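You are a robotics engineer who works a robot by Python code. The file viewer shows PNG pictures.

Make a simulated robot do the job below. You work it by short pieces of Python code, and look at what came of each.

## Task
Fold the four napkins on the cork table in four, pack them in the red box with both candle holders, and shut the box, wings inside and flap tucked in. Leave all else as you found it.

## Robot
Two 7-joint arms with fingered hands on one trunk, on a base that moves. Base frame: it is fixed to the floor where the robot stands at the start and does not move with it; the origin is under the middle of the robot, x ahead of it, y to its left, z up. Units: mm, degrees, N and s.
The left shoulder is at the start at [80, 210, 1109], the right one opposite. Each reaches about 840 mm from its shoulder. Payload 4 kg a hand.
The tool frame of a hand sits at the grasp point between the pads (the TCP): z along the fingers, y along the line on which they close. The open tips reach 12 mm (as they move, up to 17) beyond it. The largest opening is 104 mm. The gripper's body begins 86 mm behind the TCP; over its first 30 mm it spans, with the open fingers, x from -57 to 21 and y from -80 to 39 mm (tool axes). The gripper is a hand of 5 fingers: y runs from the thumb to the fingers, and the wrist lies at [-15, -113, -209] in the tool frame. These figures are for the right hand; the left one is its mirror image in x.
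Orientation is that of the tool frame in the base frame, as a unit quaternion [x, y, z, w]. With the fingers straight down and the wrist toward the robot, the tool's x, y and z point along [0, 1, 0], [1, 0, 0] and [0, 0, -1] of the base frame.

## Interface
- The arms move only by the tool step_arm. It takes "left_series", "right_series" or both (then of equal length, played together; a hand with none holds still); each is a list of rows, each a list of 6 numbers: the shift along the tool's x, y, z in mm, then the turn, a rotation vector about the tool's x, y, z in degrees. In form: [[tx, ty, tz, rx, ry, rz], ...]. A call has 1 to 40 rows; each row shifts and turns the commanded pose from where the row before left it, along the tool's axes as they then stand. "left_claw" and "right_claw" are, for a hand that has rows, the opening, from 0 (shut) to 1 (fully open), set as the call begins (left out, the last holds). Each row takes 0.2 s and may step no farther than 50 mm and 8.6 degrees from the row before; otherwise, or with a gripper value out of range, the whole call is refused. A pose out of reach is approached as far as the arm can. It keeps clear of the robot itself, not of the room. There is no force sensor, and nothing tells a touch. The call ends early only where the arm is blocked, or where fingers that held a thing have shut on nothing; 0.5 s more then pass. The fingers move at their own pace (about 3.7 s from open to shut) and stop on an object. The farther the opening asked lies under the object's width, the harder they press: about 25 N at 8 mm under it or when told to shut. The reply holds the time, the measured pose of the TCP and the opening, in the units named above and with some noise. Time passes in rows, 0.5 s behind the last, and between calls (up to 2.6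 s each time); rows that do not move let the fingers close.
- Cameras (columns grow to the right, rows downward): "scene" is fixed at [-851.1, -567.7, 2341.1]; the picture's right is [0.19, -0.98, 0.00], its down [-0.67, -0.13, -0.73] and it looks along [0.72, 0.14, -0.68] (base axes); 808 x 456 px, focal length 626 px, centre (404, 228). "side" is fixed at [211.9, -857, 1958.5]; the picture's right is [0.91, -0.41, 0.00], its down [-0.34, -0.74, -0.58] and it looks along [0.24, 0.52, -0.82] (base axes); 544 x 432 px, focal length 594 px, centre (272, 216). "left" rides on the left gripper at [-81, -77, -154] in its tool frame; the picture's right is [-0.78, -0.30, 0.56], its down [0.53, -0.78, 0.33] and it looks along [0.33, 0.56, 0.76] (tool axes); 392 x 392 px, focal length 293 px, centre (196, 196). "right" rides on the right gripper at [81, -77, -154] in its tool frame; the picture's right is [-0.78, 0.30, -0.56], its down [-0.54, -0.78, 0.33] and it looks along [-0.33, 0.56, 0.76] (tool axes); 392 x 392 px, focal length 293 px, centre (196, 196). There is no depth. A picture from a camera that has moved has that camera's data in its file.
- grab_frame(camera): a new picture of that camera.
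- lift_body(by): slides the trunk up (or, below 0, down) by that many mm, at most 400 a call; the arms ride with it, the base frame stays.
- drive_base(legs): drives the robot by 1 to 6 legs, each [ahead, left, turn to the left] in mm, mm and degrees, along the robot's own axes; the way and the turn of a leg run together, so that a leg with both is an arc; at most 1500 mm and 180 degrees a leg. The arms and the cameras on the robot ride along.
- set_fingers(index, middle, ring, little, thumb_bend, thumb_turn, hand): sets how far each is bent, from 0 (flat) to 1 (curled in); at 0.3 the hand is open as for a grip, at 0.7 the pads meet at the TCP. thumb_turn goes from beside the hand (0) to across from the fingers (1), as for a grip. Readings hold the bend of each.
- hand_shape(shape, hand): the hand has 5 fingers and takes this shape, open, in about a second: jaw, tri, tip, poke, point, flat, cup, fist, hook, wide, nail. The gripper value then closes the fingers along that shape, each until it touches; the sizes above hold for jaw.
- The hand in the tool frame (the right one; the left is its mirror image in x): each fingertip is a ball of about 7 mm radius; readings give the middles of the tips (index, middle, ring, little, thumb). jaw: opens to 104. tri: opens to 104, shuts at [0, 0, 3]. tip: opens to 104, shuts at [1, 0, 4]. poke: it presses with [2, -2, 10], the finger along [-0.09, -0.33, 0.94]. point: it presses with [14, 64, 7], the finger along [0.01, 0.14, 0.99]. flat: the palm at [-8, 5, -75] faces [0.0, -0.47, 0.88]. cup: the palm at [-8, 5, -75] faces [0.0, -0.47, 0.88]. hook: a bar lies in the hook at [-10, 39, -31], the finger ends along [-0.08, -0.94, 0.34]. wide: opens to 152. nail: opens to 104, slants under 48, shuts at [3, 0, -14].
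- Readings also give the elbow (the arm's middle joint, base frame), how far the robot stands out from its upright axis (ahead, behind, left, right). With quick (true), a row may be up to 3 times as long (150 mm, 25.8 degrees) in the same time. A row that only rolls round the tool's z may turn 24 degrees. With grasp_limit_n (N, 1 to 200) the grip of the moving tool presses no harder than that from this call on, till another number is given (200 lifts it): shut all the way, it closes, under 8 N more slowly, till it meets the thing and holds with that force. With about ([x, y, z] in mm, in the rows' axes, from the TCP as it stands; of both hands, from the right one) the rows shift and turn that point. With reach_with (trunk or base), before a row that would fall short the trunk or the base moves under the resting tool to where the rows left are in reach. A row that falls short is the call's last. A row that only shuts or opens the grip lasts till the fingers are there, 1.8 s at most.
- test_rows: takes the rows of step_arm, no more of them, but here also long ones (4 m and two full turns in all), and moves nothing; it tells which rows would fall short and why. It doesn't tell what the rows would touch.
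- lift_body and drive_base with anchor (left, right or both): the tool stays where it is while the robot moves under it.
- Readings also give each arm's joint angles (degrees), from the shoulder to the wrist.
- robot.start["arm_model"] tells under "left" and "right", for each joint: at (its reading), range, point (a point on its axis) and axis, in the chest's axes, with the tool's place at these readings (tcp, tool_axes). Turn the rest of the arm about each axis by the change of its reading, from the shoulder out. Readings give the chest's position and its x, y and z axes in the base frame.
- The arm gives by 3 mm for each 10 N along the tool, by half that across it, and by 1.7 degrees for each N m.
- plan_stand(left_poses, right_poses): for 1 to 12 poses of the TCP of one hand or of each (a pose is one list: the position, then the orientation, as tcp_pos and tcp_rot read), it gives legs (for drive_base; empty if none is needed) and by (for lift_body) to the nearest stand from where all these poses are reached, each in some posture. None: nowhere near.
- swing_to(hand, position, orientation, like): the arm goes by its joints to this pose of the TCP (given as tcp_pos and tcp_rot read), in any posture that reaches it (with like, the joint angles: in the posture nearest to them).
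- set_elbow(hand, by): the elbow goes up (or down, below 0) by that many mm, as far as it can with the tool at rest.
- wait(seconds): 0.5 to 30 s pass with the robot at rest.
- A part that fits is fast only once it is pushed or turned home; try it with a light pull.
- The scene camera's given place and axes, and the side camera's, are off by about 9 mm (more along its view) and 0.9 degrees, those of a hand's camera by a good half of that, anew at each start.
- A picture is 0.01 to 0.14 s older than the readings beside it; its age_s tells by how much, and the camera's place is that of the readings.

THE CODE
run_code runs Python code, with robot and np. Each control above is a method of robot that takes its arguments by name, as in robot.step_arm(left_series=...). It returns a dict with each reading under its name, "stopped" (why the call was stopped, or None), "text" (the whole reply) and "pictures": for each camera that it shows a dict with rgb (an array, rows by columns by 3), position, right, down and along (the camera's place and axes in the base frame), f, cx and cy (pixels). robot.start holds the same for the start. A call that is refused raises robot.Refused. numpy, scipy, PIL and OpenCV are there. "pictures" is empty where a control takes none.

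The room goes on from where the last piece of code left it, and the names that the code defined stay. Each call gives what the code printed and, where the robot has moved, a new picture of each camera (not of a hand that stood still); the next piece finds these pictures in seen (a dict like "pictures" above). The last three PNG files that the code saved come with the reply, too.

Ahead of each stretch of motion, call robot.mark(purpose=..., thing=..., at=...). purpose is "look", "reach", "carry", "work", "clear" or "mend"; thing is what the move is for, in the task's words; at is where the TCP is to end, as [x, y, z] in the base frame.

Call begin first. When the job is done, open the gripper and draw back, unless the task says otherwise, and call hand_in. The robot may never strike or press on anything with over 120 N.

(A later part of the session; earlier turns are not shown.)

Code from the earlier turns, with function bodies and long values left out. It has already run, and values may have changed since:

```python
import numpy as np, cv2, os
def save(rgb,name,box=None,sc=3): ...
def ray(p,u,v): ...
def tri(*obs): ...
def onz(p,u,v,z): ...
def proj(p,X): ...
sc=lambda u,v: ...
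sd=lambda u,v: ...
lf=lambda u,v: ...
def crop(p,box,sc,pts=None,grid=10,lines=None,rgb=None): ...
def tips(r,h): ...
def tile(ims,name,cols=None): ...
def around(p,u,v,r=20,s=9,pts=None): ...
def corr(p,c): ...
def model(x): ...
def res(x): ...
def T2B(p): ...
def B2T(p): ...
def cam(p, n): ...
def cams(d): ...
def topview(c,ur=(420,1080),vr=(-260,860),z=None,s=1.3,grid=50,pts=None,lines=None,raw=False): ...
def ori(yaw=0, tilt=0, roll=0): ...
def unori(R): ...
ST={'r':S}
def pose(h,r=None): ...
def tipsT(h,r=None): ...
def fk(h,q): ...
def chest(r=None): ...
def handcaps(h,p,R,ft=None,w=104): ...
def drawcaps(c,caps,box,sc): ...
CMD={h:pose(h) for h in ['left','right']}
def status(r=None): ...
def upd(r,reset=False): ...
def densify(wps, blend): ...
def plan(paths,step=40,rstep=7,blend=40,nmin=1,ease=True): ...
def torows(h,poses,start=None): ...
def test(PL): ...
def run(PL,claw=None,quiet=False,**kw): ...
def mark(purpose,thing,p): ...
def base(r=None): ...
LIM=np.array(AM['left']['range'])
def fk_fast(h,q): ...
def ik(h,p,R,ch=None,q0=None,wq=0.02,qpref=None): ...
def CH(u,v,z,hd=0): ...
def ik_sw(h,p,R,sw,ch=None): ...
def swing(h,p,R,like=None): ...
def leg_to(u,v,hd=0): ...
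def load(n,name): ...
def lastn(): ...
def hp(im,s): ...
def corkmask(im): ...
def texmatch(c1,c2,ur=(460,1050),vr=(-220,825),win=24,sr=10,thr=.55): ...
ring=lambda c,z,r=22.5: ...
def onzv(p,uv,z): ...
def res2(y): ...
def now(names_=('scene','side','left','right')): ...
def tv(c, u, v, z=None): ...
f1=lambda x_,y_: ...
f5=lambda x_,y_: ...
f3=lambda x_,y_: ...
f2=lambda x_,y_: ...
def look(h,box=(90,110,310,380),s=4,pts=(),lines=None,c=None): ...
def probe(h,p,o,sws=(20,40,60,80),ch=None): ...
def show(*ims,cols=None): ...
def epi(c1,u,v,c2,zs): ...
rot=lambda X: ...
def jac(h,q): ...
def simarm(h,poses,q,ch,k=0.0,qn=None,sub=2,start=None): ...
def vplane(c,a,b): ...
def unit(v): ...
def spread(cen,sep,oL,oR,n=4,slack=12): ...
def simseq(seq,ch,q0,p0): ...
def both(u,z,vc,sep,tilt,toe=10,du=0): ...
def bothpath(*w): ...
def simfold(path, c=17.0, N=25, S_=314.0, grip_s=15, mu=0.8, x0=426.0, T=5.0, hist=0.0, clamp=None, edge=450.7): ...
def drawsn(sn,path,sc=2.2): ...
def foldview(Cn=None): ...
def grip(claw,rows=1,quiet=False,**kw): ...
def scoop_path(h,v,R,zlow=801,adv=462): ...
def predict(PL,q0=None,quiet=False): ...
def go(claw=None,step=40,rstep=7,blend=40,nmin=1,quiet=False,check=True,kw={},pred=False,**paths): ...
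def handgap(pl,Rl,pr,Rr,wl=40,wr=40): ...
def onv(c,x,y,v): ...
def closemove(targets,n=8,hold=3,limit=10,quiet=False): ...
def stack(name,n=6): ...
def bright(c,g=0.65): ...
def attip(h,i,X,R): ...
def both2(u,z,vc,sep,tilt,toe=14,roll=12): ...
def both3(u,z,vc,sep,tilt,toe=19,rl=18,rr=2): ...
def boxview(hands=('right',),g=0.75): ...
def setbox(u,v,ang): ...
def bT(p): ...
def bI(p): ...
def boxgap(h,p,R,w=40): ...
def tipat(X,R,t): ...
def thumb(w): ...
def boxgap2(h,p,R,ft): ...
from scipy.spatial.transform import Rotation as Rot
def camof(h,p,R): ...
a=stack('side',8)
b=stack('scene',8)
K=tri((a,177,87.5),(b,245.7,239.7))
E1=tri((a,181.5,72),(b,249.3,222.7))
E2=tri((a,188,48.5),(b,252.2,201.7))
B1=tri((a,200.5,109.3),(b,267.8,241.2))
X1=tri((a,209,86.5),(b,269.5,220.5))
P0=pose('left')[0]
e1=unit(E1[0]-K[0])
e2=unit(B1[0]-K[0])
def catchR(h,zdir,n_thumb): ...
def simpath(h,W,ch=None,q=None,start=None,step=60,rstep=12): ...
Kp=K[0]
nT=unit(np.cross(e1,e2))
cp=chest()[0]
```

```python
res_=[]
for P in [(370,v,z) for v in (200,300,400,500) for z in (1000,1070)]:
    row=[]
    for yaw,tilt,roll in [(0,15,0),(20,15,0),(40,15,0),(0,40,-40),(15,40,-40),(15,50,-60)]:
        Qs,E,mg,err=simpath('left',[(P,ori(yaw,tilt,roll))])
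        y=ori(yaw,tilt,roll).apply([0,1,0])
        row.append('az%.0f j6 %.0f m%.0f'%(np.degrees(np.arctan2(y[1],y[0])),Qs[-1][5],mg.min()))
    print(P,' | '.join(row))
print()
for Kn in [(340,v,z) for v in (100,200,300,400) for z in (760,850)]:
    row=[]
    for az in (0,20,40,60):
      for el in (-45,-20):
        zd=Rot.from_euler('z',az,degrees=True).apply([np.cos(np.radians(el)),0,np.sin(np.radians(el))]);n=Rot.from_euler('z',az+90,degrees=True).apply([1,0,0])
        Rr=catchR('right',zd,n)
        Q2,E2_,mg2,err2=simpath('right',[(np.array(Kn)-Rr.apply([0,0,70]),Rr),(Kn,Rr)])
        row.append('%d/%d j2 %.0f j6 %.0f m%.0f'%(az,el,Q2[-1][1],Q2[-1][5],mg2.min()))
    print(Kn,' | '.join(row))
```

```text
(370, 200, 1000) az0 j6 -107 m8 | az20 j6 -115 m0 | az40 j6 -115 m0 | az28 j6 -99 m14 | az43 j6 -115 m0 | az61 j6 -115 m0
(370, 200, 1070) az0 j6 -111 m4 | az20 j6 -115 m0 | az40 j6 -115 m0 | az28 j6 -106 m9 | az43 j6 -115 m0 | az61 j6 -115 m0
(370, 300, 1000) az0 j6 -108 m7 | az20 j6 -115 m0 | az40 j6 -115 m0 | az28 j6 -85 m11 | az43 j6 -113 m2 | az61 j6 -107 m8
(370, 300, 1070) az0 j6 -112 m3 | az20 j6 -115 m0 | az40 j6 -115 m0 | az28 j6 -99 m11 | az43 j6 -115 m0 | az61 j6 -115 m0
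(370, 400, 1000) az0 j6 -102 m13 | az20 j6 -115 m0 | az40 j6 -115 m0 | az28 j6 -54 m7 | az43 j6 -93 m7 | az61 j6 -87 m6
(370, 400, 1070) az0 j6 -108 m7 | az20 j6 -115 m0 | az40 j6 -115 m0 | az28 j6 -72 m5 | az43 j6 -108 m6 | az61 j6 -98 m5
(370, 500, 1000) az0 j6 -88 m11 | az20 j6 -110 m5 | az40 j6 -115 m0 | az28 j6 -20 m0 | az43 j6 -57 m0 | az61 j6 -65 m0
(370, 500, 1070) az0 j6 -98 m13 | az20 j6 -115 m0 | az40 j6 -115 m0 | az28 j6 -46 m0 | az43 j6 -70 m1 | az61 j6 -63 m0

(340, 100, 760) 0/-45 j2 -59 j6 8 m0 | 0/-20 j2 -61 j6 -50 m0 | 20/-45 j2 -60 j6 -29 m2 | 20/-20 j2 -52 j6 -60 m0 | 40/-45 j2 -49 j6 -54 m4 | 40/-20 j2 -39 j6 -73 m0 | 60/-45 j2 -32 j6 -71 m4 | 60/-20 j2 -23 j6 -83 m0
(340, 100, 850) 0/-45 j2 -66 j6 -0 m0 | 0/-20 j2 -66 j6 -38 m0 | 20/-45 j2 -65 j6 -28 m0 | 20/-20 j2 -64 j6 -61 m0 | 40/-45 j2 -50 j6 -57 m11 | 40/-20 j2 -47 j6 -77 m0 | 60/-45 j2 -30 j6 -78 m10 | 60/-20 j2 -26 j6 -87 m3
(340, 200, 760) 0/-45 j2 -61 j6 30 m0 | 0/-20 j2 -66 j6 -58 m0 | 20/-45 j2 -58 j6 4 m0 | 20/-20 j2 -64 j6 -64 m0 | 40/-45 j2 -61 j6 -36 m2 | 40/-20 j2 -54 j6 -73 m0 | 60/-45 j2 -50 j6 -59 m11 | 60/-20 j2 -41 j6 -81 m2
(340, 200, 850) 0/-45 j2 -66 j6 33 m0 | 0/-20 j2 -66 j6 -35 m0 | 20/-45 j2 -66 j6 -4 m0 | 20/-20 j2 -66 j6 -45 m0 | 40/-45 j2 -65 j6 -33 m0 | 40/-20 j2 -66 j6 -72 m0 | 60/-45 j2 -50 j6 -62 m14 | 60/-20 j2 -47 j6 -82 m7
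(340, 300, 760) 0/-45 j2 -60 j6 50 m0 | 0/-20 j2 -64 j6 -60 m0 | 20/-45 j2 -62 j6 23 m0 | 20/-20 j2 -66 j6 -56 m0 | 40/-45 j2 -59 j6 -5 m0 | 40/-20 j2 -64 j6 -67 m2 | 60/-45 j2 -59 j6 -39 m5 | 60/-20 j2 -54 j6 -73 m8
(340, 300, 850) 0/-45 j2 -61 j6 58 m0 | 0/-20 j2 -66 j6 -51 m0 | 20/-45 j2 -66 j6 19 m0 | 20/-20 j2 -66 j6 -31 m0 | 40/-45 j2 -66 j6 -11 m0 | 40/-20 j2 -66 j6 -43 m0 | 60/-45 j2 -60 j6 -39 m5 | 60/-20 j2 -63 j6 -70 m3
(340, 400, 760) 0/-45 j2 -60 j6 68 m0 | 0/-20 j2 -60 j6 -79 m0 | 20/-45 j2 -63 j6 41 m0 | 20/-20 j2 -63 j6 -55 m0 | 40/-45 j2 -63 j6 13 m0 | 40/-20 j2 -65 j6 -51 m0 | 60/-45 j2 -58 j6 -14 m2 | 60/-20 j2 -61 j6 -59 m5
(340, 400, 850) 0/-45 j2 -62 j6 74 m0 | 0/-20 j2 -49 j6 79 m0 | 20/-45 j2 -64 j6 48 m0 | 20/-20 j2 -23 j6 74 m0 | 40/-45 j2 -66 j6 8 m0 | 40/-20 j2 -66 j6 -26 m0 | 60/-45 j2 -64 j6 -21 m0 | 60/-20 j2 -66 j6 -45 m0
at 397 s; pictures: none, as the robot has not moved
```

```python
WL=[((500,520,1125),ori(-8,24,0)),((505,430,1120),ori(3,22,0)),((475,320,1165),ori(6,24,0))]
WR=[((370,20,1000),ori(12,12,15)),((400,70,985),ori(12,12,35)),((420,120,975),ori(10,12,50))]
PL=plan(dict(left=WL,right=WR));predict(PL)
print([boxgap('right',*w,w=104)['front'] for w in WR],handgap(*WL[-1],*WR[-1]))
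mark('work','grey napkin',WL[-1][0])
go(left=WL,right=WR,claw={'right':0.32},step=32,pred=True)
def hangview(h=('left','right'),sb=(150,20,330,220),cb=(200,130,380,310)):
    Cn={k:stack(k,4) for k in ('side','scene')+tuple(h)}
    show(crop(Cn['side'],sb,4.2),crop(Cn['scene'],cb,4.6),*[look(k,(0,0,392,392),2,c=Cn[k]) for k in h],cols=2);return Cn
C=hangview()
```

```text
pred left q [   7   91  -67   97   29 -107   72] elb [ 311.  591. 1193.] counter gap 164 table/box gap 303 margins [ 56  33  80  19 115   8 100] max j6 -77 min j2 75
 pred right q [ 66  24 -43 102  72 -78   8] elb [ 48.   9. 918.] counter gap 799 table/box gap 329 margins [ 23  88 103  26  92  20 158] max j6 -78 min j2 24
[90, 49, 24] (194, 17, 17)
 pred left q [   7   91  -67   97   29 -107   72] elb [ 311.  591. 1193.] counter gap 164 table/box gap 304 margins [ 55  33  80  19 115   8 100] max j6 -77 min j2 75
 pred right q [ 66  24 -43 102  72 -78   8] elb [ 48.   9. 918.] counter gap 799 table/box gap 329 margins [ 23  88 103  26  92  20 157] max j6 -78 min j2 24
t=401.1 stopped=None base [-65. 322.] hd 0.1 chest z 1199
  left [ 472.3  319.5 1165.8] [ 6.2 24.1 -0.2] w 0.0 err [-2.7 -0.5  0.8] elb [ 311.  590. 1192.] q [   7   90  -66   99   28 -108   73]
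  right [417.4 119.  975.8] [10.3 12.5 50. ] w 33.6 err [-2.6 -1.   0.8] elb [ 45.  14. 917.] q [ 66  23 -42 104  71 -79   7]
at 402 s; pictures: scene, right, left, side, v137.png
```

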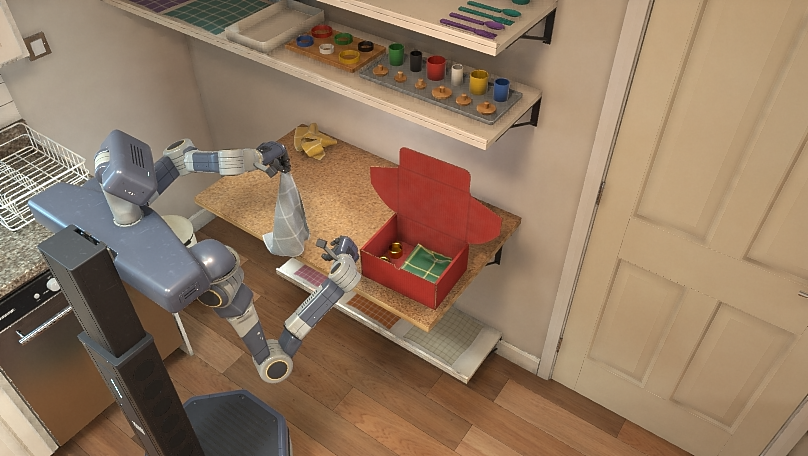

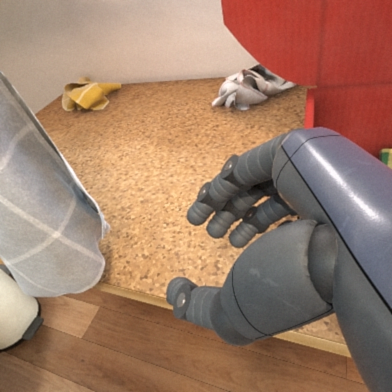

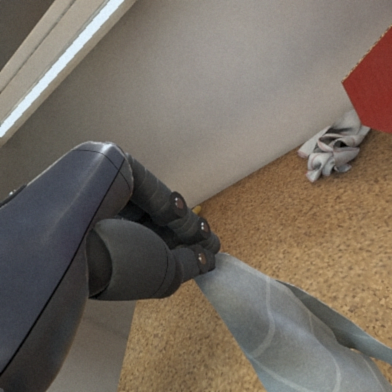

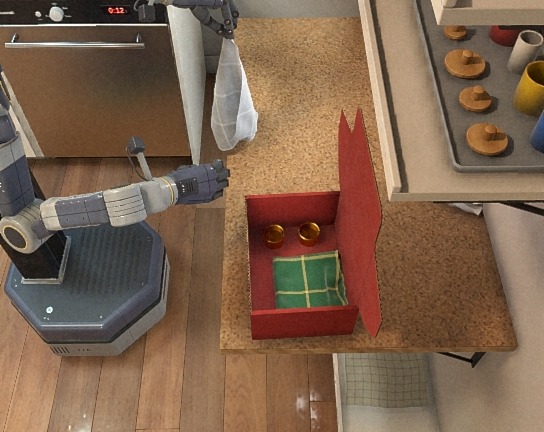

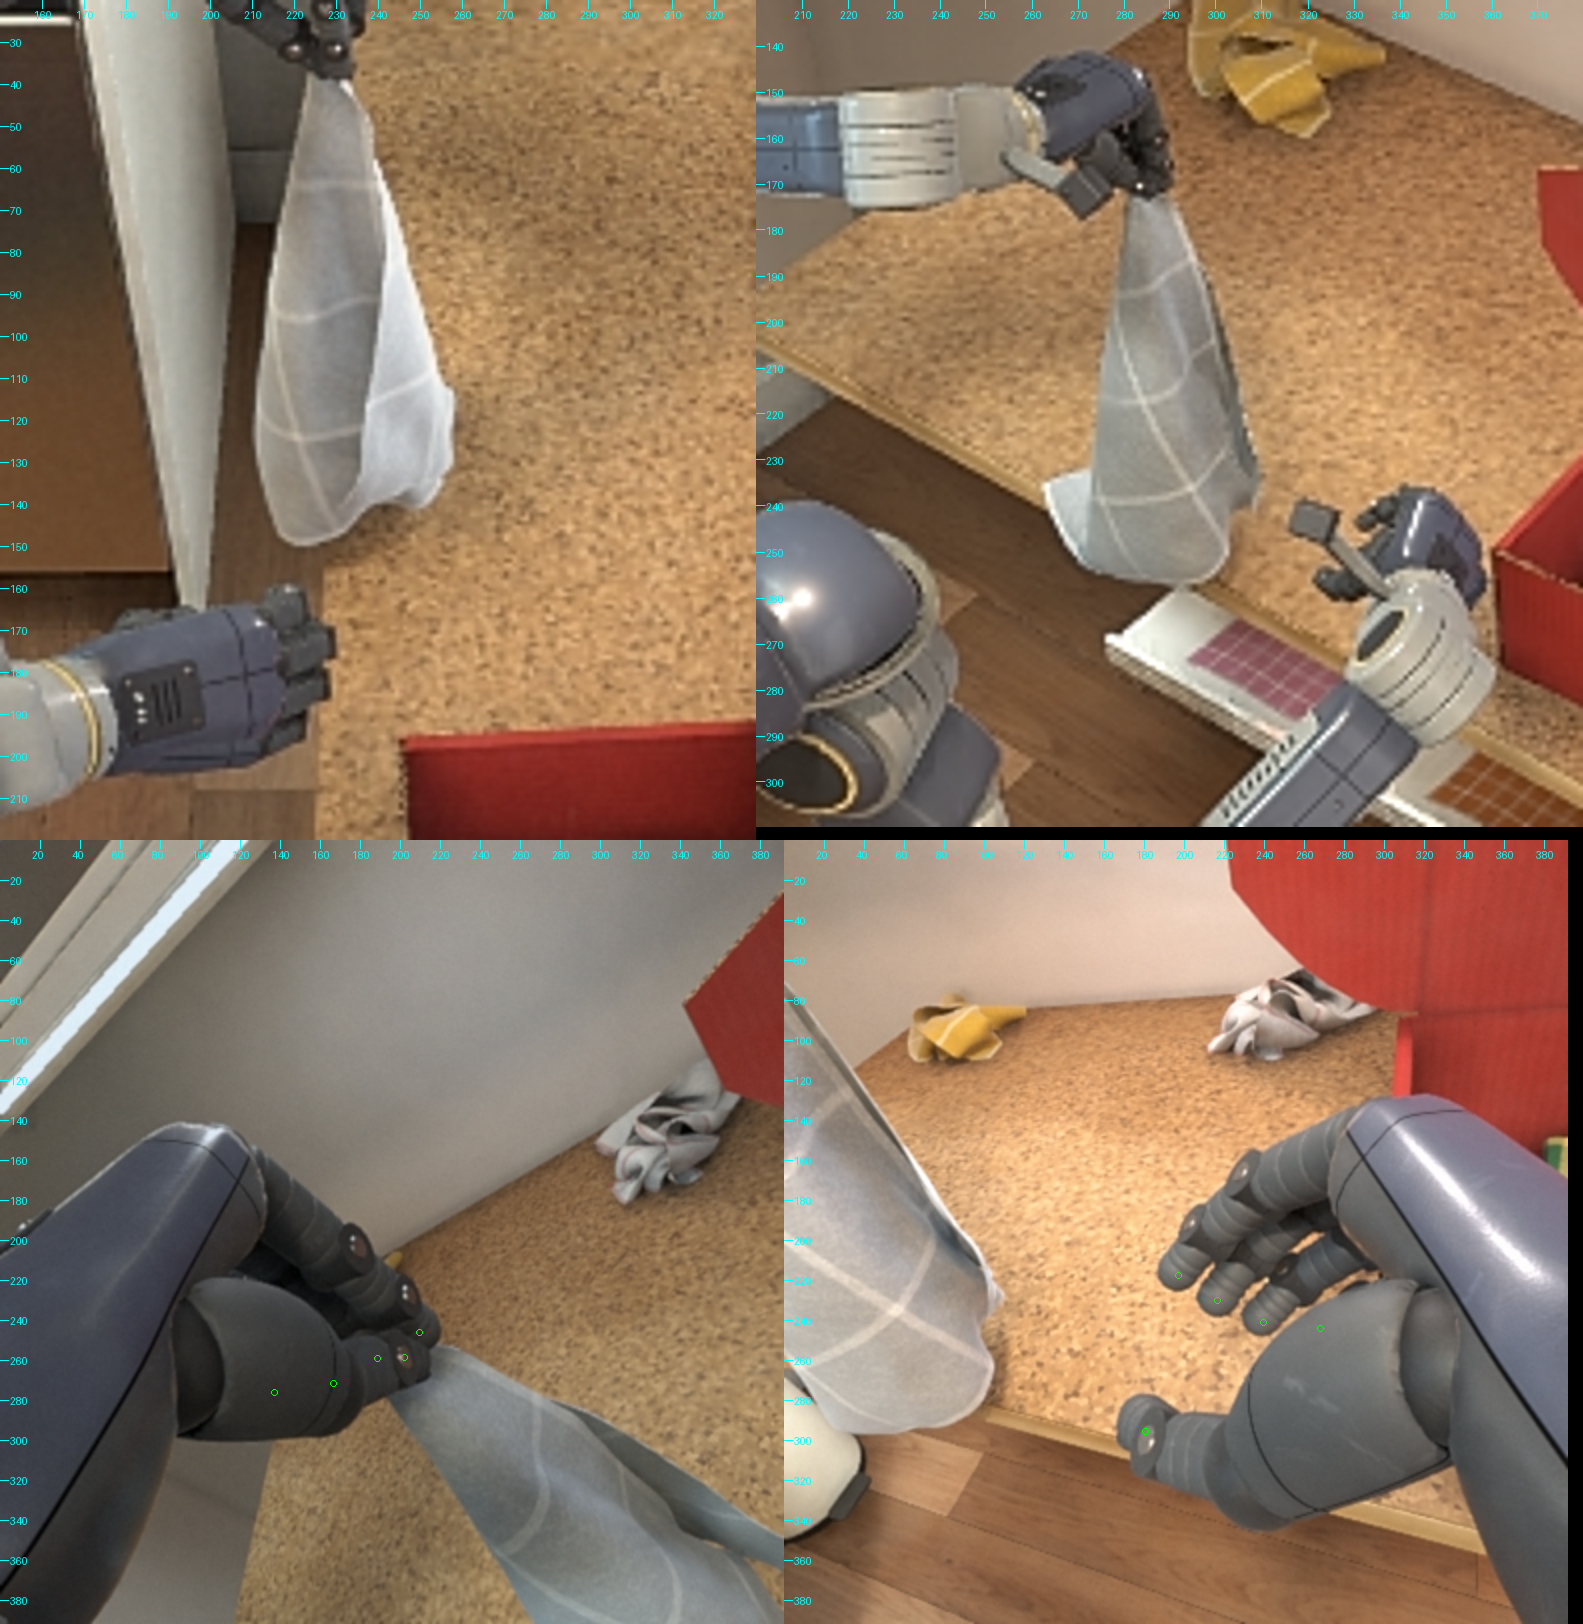

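```python
C={k:stack(k,8) for k in ('side','scene','right')}
show(crop(C['side'],(205,85,265,155),11),crop(C['scene'],(275,200,320,262),12),crop(C['right'],(30,150,130,300),5.5))
```

```text
at 403 s; pictures: v138.png
```

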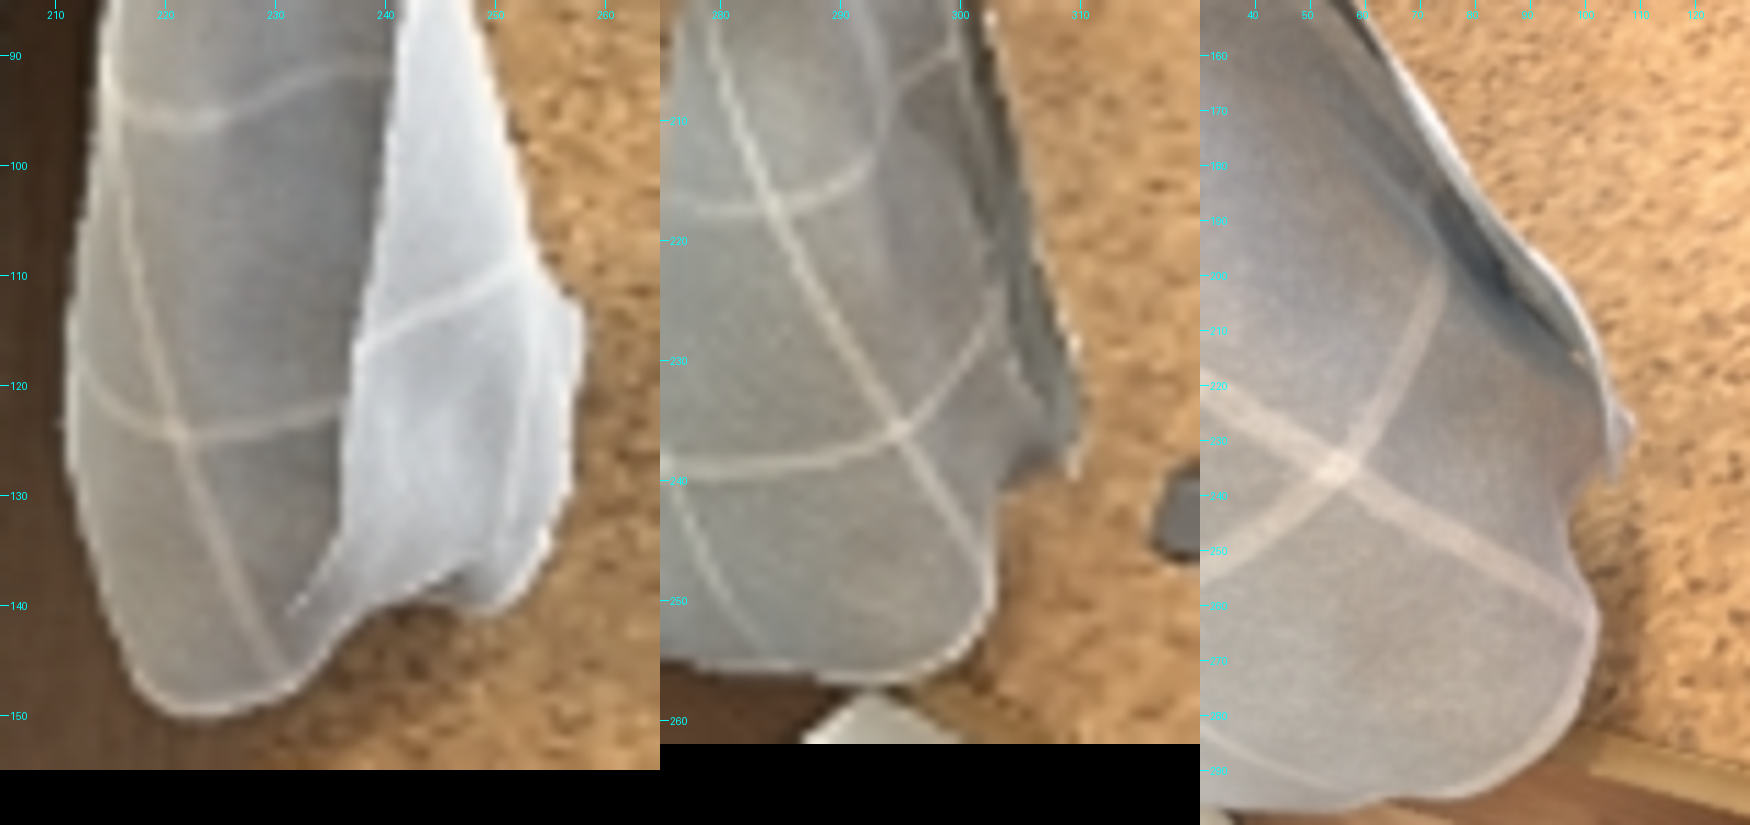

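```python
a,b,c=C['side'],C['scene'],C['right']
K=tri((a,231,141),(b,309.3,239.8),(c,105.5,238));print('K',K,tri((a,231,141),(b,309.3,239.8)),tri((a,231,141),(c,105.5,238)))
from itertools import product
def best_on(cam1,p1,cam2,poly):
    poly=np.array(poly,float);P=np.concatenate([np.linspace(poly[i],poly[i+1],30) for i in range(len(poly)-1)])
    r=[tri((cam1,*p1),(cam2,*q)) for q in P];i=int(np.argmin([x[1][0] for x in r]));return r[i],P[i].round(1)
edge=[(58,150),(75,178),(90,195),(97,203),(103,216),(105.5,238)]
for p in [(236,133),(237.3,117),(240.5,95)]: print(p,best_on(a,p,c,edge))
for p in [(238,140),(246,137),(250,139)]: print(p,best_on(a,p,c,[(105.5,238),(109,228),(104,221)]),best_on(a,p,b,[(309.3,239.8),(310.5,234),(309.5,228),(307,222)]))
print('flute',tri((a,221.5,124.5),(b,294.8,235.8),(c,54.5,235)),tri((a,231,146.5),(b,302.7,247.5),(c,101.5,263)))
```

```text
K (array([464.7, 254.8, 904.4]), [0.7, 2.7, 3.2]) (array([465.3, 252.6, 908. ]), [0.1, 0.1]) (array([464.7, 259.2, 899. ]), [1.0, 1.0])
(236, 133) ((array([478. , 258.8, 928.6]), [0.1, 0.1]), array([ 99.9, 209.3]))
(237.3, 117) ((array([482.5, 272.7, 966.7]), [0.1, 0.1]), array([ 74.4, 177. ]))
(240.5, 95) ((array([494.7, 301.4, 993.4]), [11.1, 11.1]), array([ 58., 150.]))
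(238, 140) ((array([480.9, 266.9, 895.2]), [0.1, 0.1]), array([108.5, 227.3])) ((array([480.9, 266.9, 895.2]), [0.0, 0.0]), array([309.6, 238.2]))
(246, 137) ((array([499.1, 292.8, 877.2]), [0.0, 0.0]), array([105.2, 222.7])) ((array([499.7, 280.8, 890.4]), [0.0, 0.0]), array([310.4, 234.4]))
(250, 139) ((array([508.1, 304.7, 856.8]), [0.0, 0.0]), array([108. , 226.6])) ((array([508.6, 293.2, 869.3]), [0.1, 0.1]), array([310.1, 236. ]))
flute (array([442.1, 293. , 922.7]), [1.0, 0.3, 1.2]) (array([461.1, 285.7, 852.8]), [1.2, 3.2, 2.5])
at 403 s; pictures: none, as the robot has not moved
```

```python
Kp=np.array([465,255.5,905.]);e1=unit(np.array([478,259,929.])-Kp+0.3*(np.array([482,273,967.])-Kp));e2=unit(np.array([490,275,890.])-Kp)
Q=Kp+14*e1+14*e2;print(e1.round(2),e2.round(2),Q.round(1))
for o in [(5,25,58),(0,28,58),(-5,28,56),(0,35,58)]:
    Rr=ori(*o);W=[(Q-Rr.apply([0,0,55]),Rr),(Q-Rr.apply([0,3,4]),Rr)]
    Qs,E,mg,err=simpath('right',W);print(o,Qs[-1].round(0),E[-1].round(0),mg.round(0),'K in tool',Rr.inv().apply(Kp-W[1][0]).round(0),'e1',Rr.inv().apply(e1).round(2),'e2',Rr.inv().apply(e2).round(2),boxgap('right',*W[0],w=36)['front'])
```

```text
[0.38 0.19 0.9 ] [ 0.71  0.56 -0.43] [480.4 265.9 911.7]
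(5, 25, 58) [ 51.   3. -55.  99.  48. -36.  15.] [  7. 100. 899.] [ 45.  67.  92.  41. 102.  50. 157.] K in tool [-10. -10.  -7.] e1 [ 0.85  0.51 -0.15] e2 [-0.1   0.42  0.9 ] 63
(0, 28, 58) [ 57.  -4. -61. 101.  36. -29.  21.] [-15. 129. 900.] [ 43.  58.  86.  37. 103.  47. 151.] K in tool [-11.  -8.  -8.] e1 [ 0.87  0.49 -0.1 ] e2 [-0.07  0.3   0.95] 78
(-5, 28, 56) [ 64.  -9. -68. 103.  22. -27.  28.] [-24. 155. 904.] [ 43.  53.  79.  34. 105.  47. 144.] K in tool [-12.  -7.  -8.] e1 [ 0.87  0.48 -0.11] e2 [-0.01  0.23  0.97] 90
(0, 35, 58) [ 66. -15. -66. 101.  38. -23.   8.] [-34. 183. 911.] [ 41.  48.  81.  35. 104.  48. 164.] K in tool [-11.  -7.  -9.] e1 [ 0.87  0.5  -0.04] e2 [-0.07  0.18  0.98] 93
at 403 s; pictures: none, as the robot has not moved
```

```python
Rr=ori(6,24,57)
mark('reach','grey napkin',Q)
go(right=[(Q-Rr.apply([0,6,48]),Rr)],claw={'right':0.36},step=28,pred=True)
C={k:stack(k,4) for k in ('side','scene','right')}
show(crop(C['side'],(195,95,275,175),9,pts=tipsT('right')),look('right',(60,140,280,350),4,c=C['right'],pts=[Kp,Q]))
```

```text
pred right q [ 56   2 -50 104  53 -48  10] elb [  3. 106. 899.] counter gap 702 table/box gap 334 margins [ 43  68  97  41  95  39 162] max j6 -48 min j2 2
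t=404.3 stopped=None base [-65. 322.] hd 0.1 chest z 1198
  left [ 472.5  320.  1165.8] [ 6.2 24.1 -0.2] w 0.0 err [-2.5 -0.   0.8] elb [ 311.  590. 1192.] q [   7   90  -66   99   28 -108   72]
  right [456.8 228.5 935.6] [ 6.4 24.2 57. ] w 36.8 err [-2.4 -0.2  1.4] elb [  0. 108. 897.] q [ 57   2 -50 106  52 -48  10]
at 404 s; pictures: scene, right, side, v139.png
```

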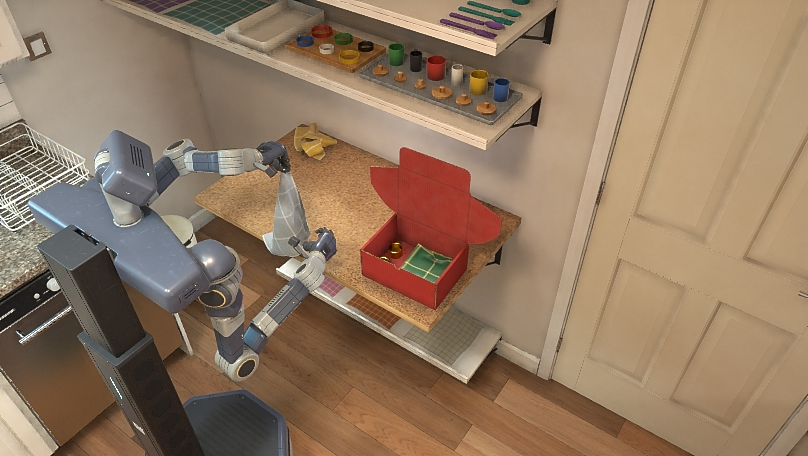

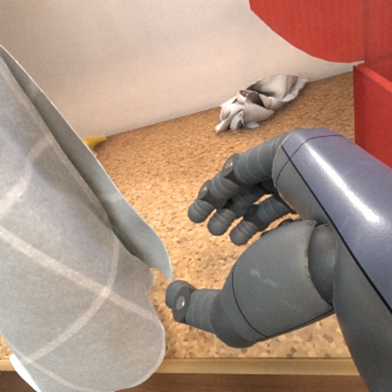

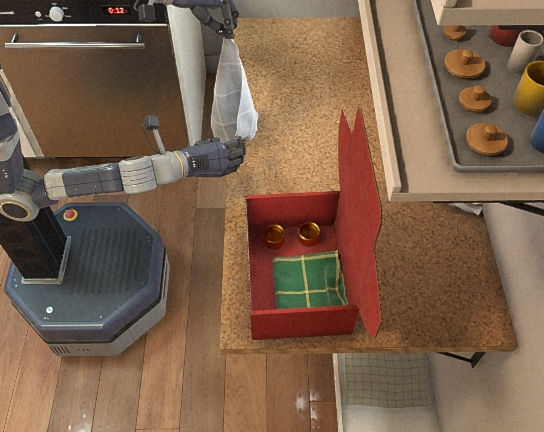

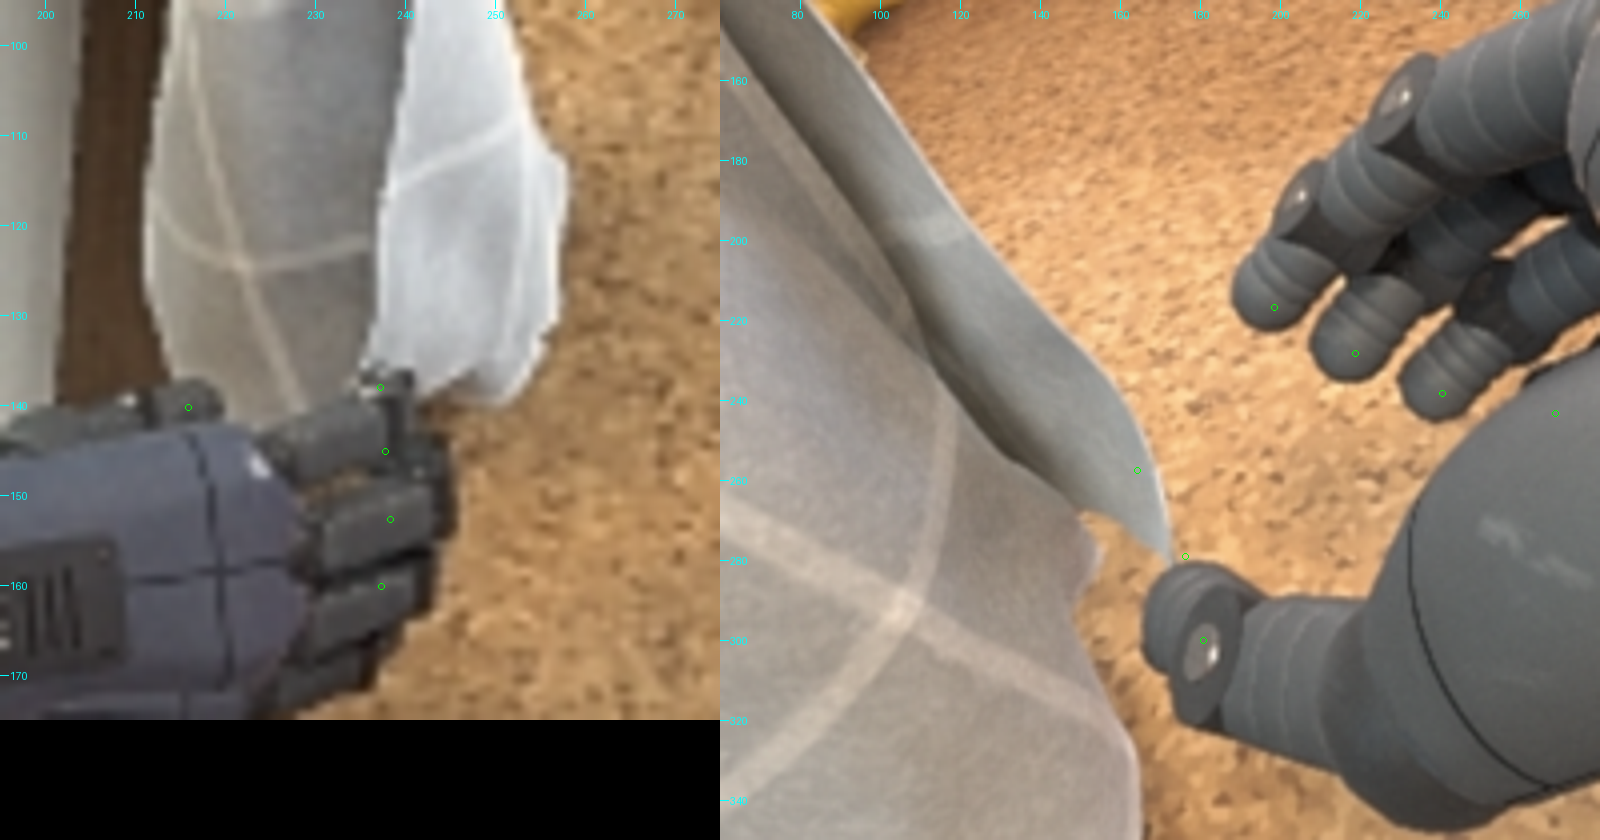

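```python
for h in CMD: CMD[h]=(pose(h)[0],CMD[h][1])
c2=C['right'];K=tri((a,231,141),(c2,172.5,282),(c,105.5,238));print(K,tri((a,236,133),(c2,160,240)))
Kp=K[0];Q=Kp+15*e1+15*e2;print(Q)
go(right=[(Q-Rr.apply([2,4,4]),Rr)],step=16,pred=True)
c3=stack('right',4);show(look('right',(100,160,280,340),5,c=c3))
```

```text
(array([465. , 259.2, 900.2]), [0.4, 1.7, 1.8]) (array([478.2, 259.6, 930.1]), [1.8, 1.8])
[481.46 270.33 907.35]
 pred right q [ 51   5 -55  98  50 -37  14] elb [ 12.  93. 898.] counter gap 701 table/box gap 366 margins [ 51  68  92  43 112  68 158] max j6 -37 min j2 2
t=405.7 stopped=None base [-65. 322.] hd 0.1 chest z 1198
  left [ 472.4  319.9 1165.8] [ 6.2 24.1 -0.2] w 0.0 err [-0.1 -0.   0. ] elb [ 311.  589. 1192.] q [   7   90  -66   99   28 -108   73]
  right [476.5 266.5 906.2] [ 6.4 24.2 57. ] w 36.8 err [ 0.  -0.5 -0.6] elb [ 10.  94. 898.] q [ 50   4 -54  98  50 -37  13]
at 406 s; pictures: scene, right, side, v140.png
```

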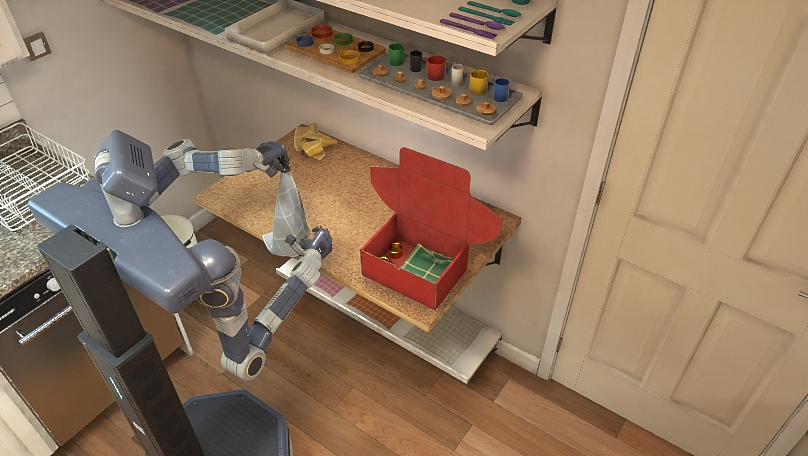

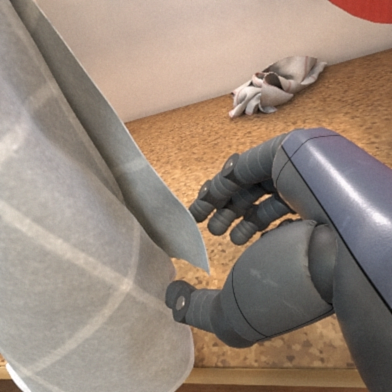

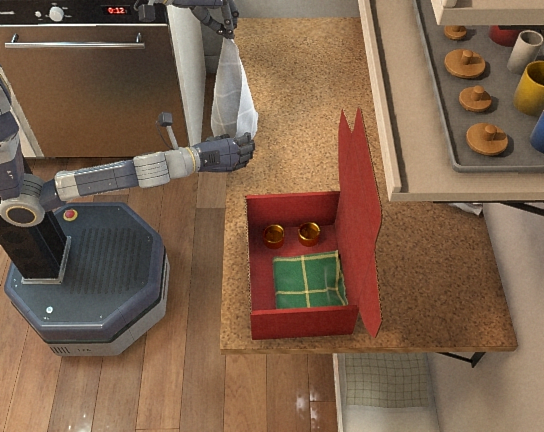

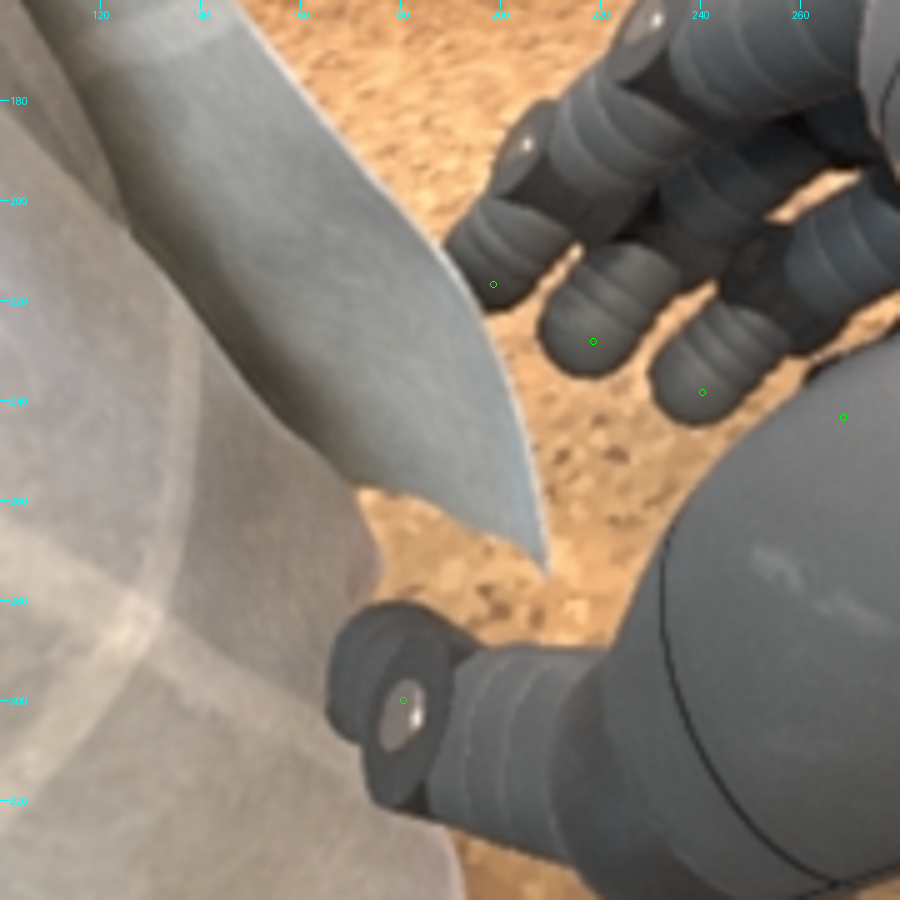

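```python
K=tri((a,231,141),(c2,172.5,282),(c3,209.5,275));p,R=pose('right');print(K,R.inv().apply(K[0]-p).round(1))
kt=R.inv().apply(K[0]-p)
tgt=CMD['right'][0]+Rr.apply([np.clip(kt[0]+13,-4,4),0,np.clip(kt[2]+11,0,8)]);print(Rr.inv().apply(tgt-CMD['right'][0]))
closemove({'right':(tgt,Rr)},n=4,hold=5,limit=10)
c3=stack('right',4);show(look('right',(100,160,280,340),5,c=c3))
```

```text
(array([465. , 259.1, 901.5]), [0.6, 0.8, 0.2]) [ -7.2 -10.2  -7.4]
[ 4.   -0.    3.65]
t=408.0 stopped=None base [-65. 322.] hd 0.1 chest z 1198
  left [ 472.5  320.  1165.8] [ 6.2 24.1 -0.2] w 0.0 err [0. 0. 0.] elb [ 311.  590. 1192.] q [   7   90  -66   99   28 -108   72]
  right [477.2 271.7 907.8] [ 6.4 24.2 57. ] w 0.0 err [-0.3 -0.4 -0.5] elb [ 12.  92. 898.] q [ 49   5 -54  98  48 -36  15]
at 408 s; pictures: scene, right, side, v141.png
```

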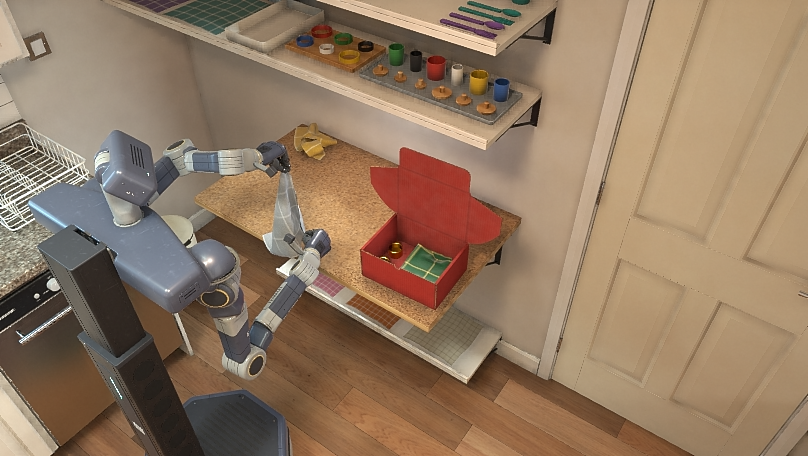

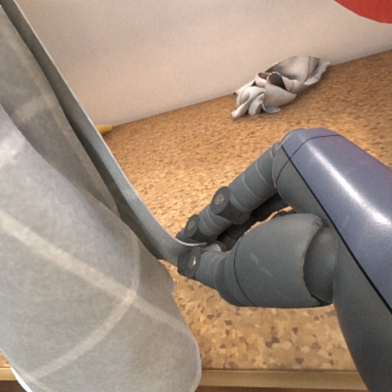

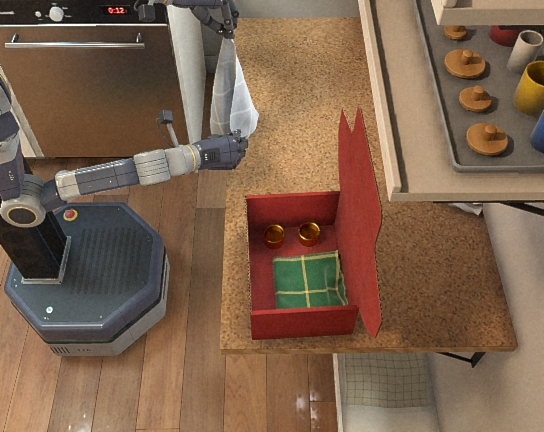

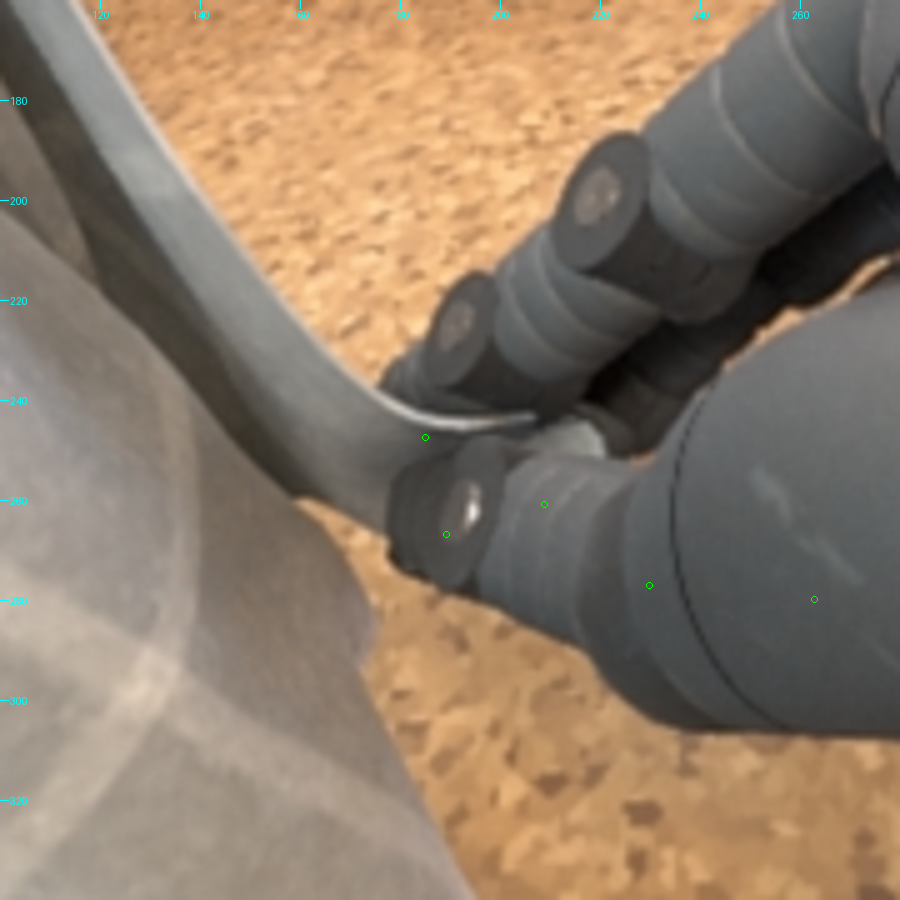

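```python
Wp=spread((405,390,1125),254,ori(-12,28,0),ori(12,28,0))
mark('work','grey napkin',Wp['right'][-1][0])
go(**Wp,step=36,pred=True)
C=hangview(sb=(130,0,290,200),cb=(190,130,370,310))
```

```text
pred left q [ 63  65 -56 132  47 -80  35] elb [ 122.  781. 1060.] counter gap 114 table/box gap 309 margins [ 44  34  82  15 117   8 101] max j6 -80 min j2 65
 pred right q [  21   58  -50  128   17 -103   42] elb [ 243.   13. 1029.] counter gap 716 table/box gap 153 margins [ 58  66  91  18 120  12 130] max j6 -39 min j2 5
t=411.2 stopped=None base [-65. 322.] hd 0.1 chest z 1198
  left [ 405.   516.7 1124.5] [-12.   28.1  -0.1] w 0.0 err [-0.  -0.3 -0.5] elb [ 119.  779. 1058.] q [ 64  64 -56 132  47 -80  35]
  right [ 403.9  263.3 1124.1] [12.  28.3 -0.2] w 0.0 err [-1.1  0.3 -0.9] elb [ 242.   13. 1028.] q [  20   58  -50  129   16 -103   42]
at 412 s; pictures: scene, right, left, side, v142.png
```

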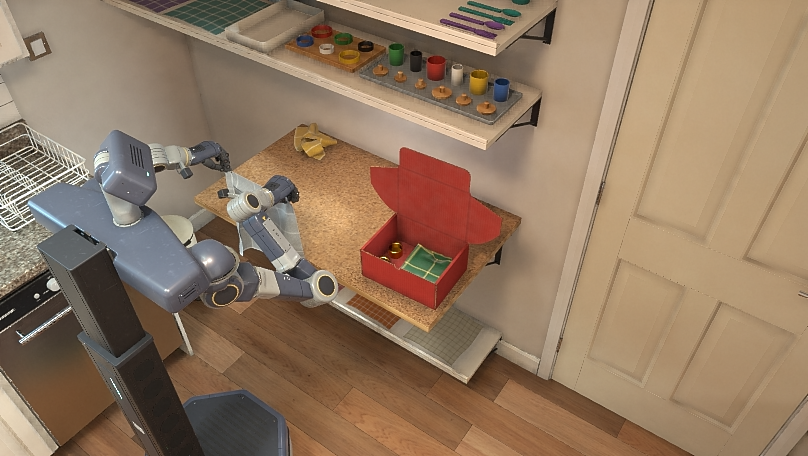

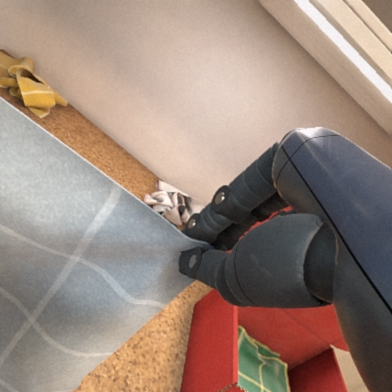

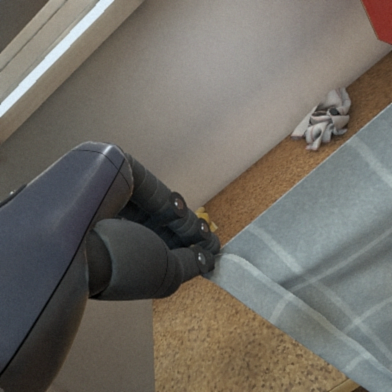

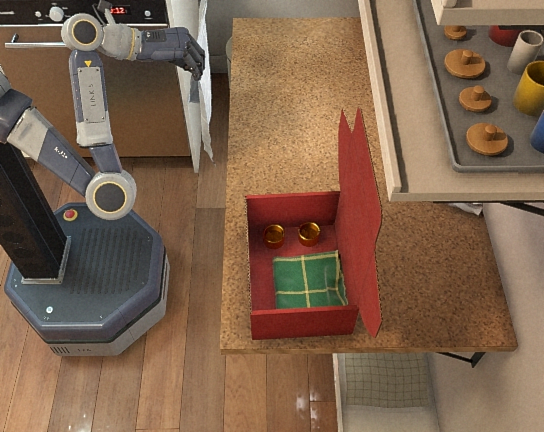

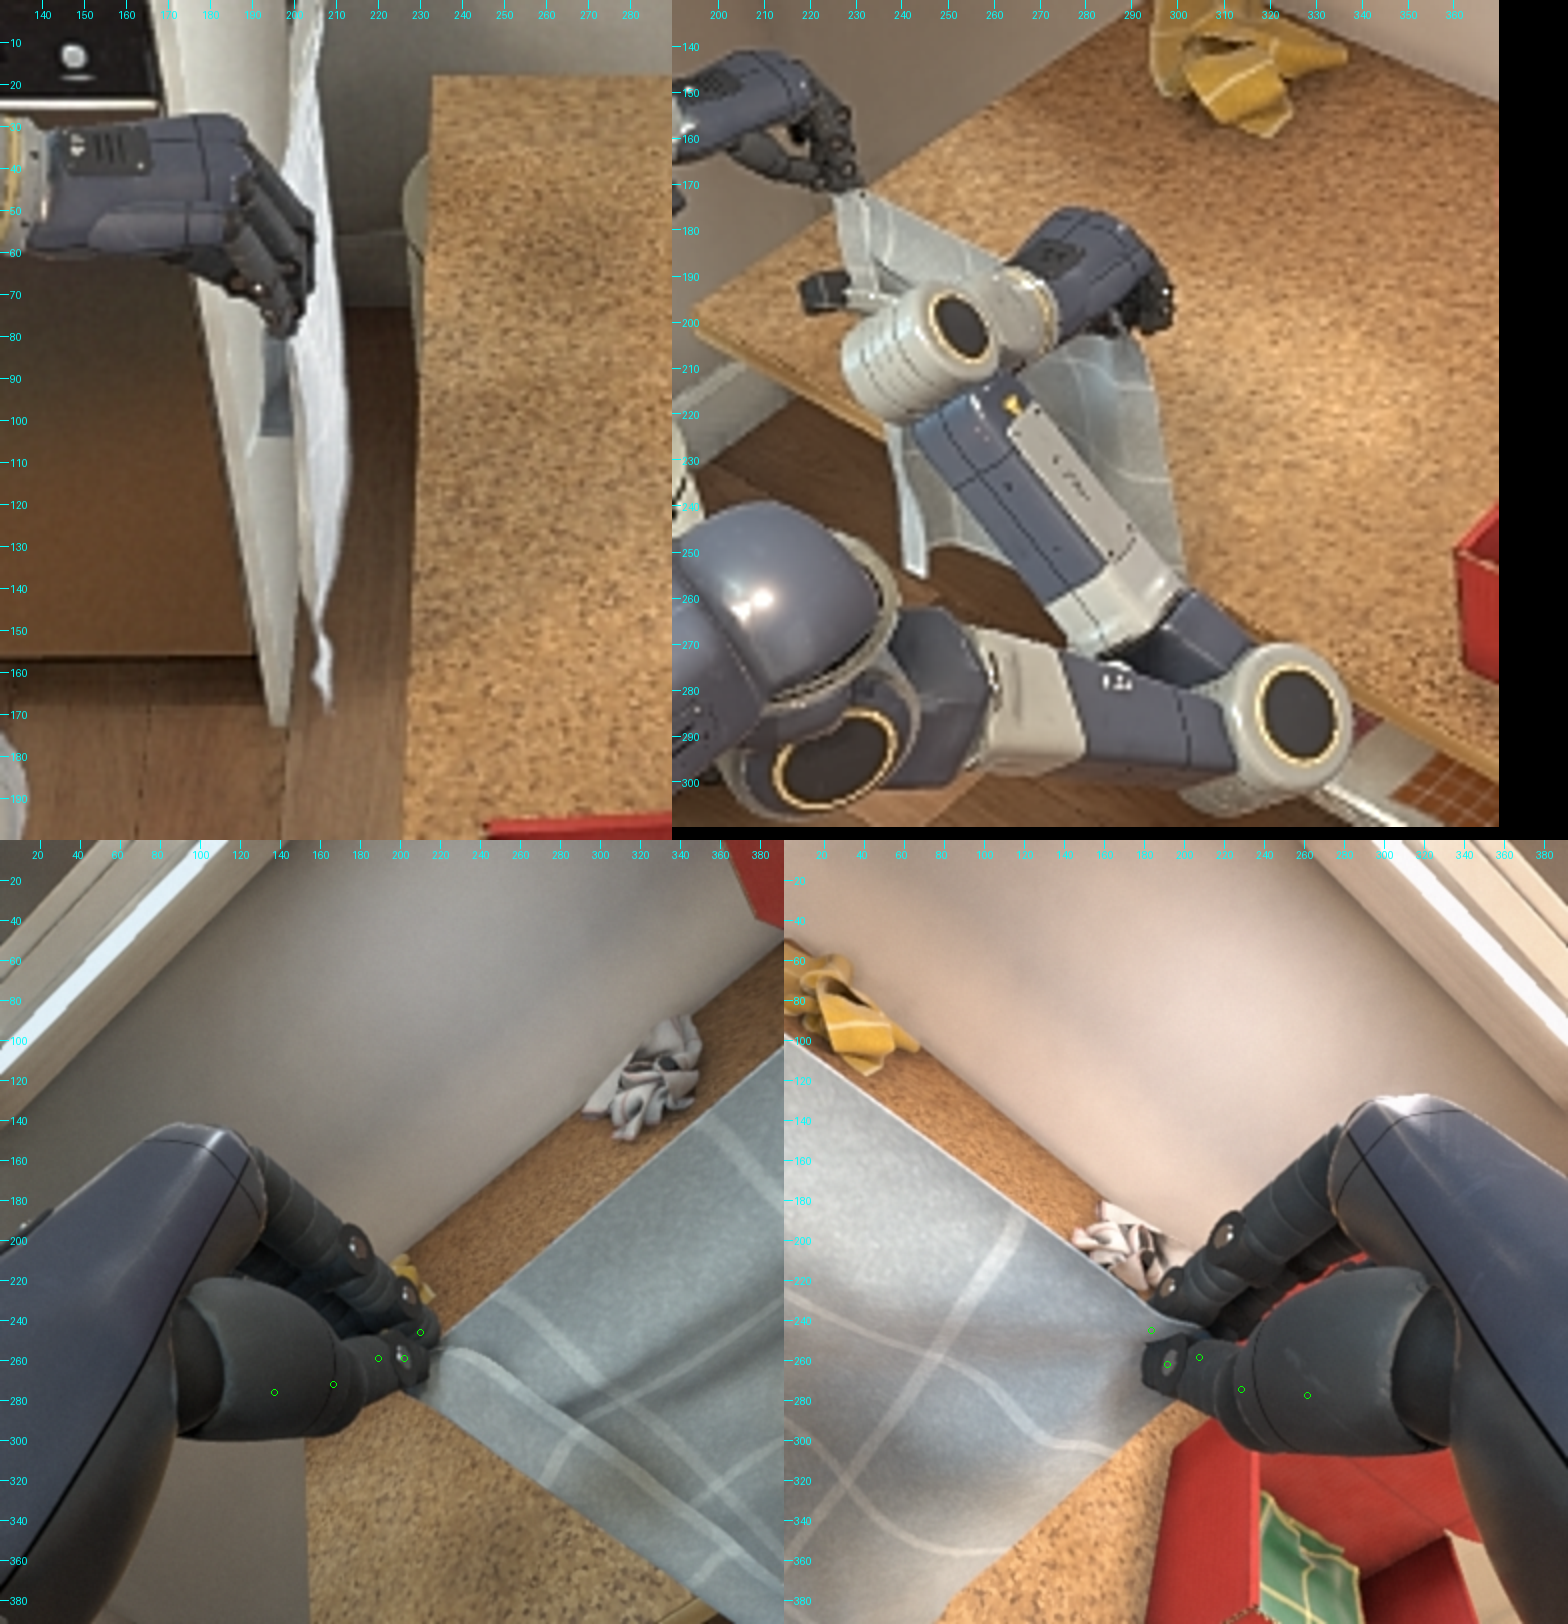

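```python
RL=ori(-6,24,-57)
WL=[((406,512,1040),ori(-10,26,-20)),((408,462,965),ori(-8,25,-42)),((408,398,925),RL)]
WR=[((404,285,1135),ori(7,28,3)),((404,300,1145),ori(2,28,6)),((404,305,1155),ori(-2,28,8))]
print([round(np.linalg.norm(np.array(l[0])-r[0])) for l,r in zip(WL,WR)])
predict(plan(dict(left=WL,right=WR)))
```

```text
[246, 242, 248]
 pred left q [ 107   24 -122  113   44  -27   36] elb [-38. 654. 926.] counter gap 89 table/box gap 333 margins [  0  63  25  15 118  37 136] max j6 -27 min j2 13
 pred right q [   4   68  -50  120    6 -115   60] elb [ 287.   81. 1072.] counter gap 745 table/box gap 137 margins [ 87  56  97  19 148   0 112] max j6 -104 min j2 59
at 412 s; pictures: none, as the robot has not moved
```

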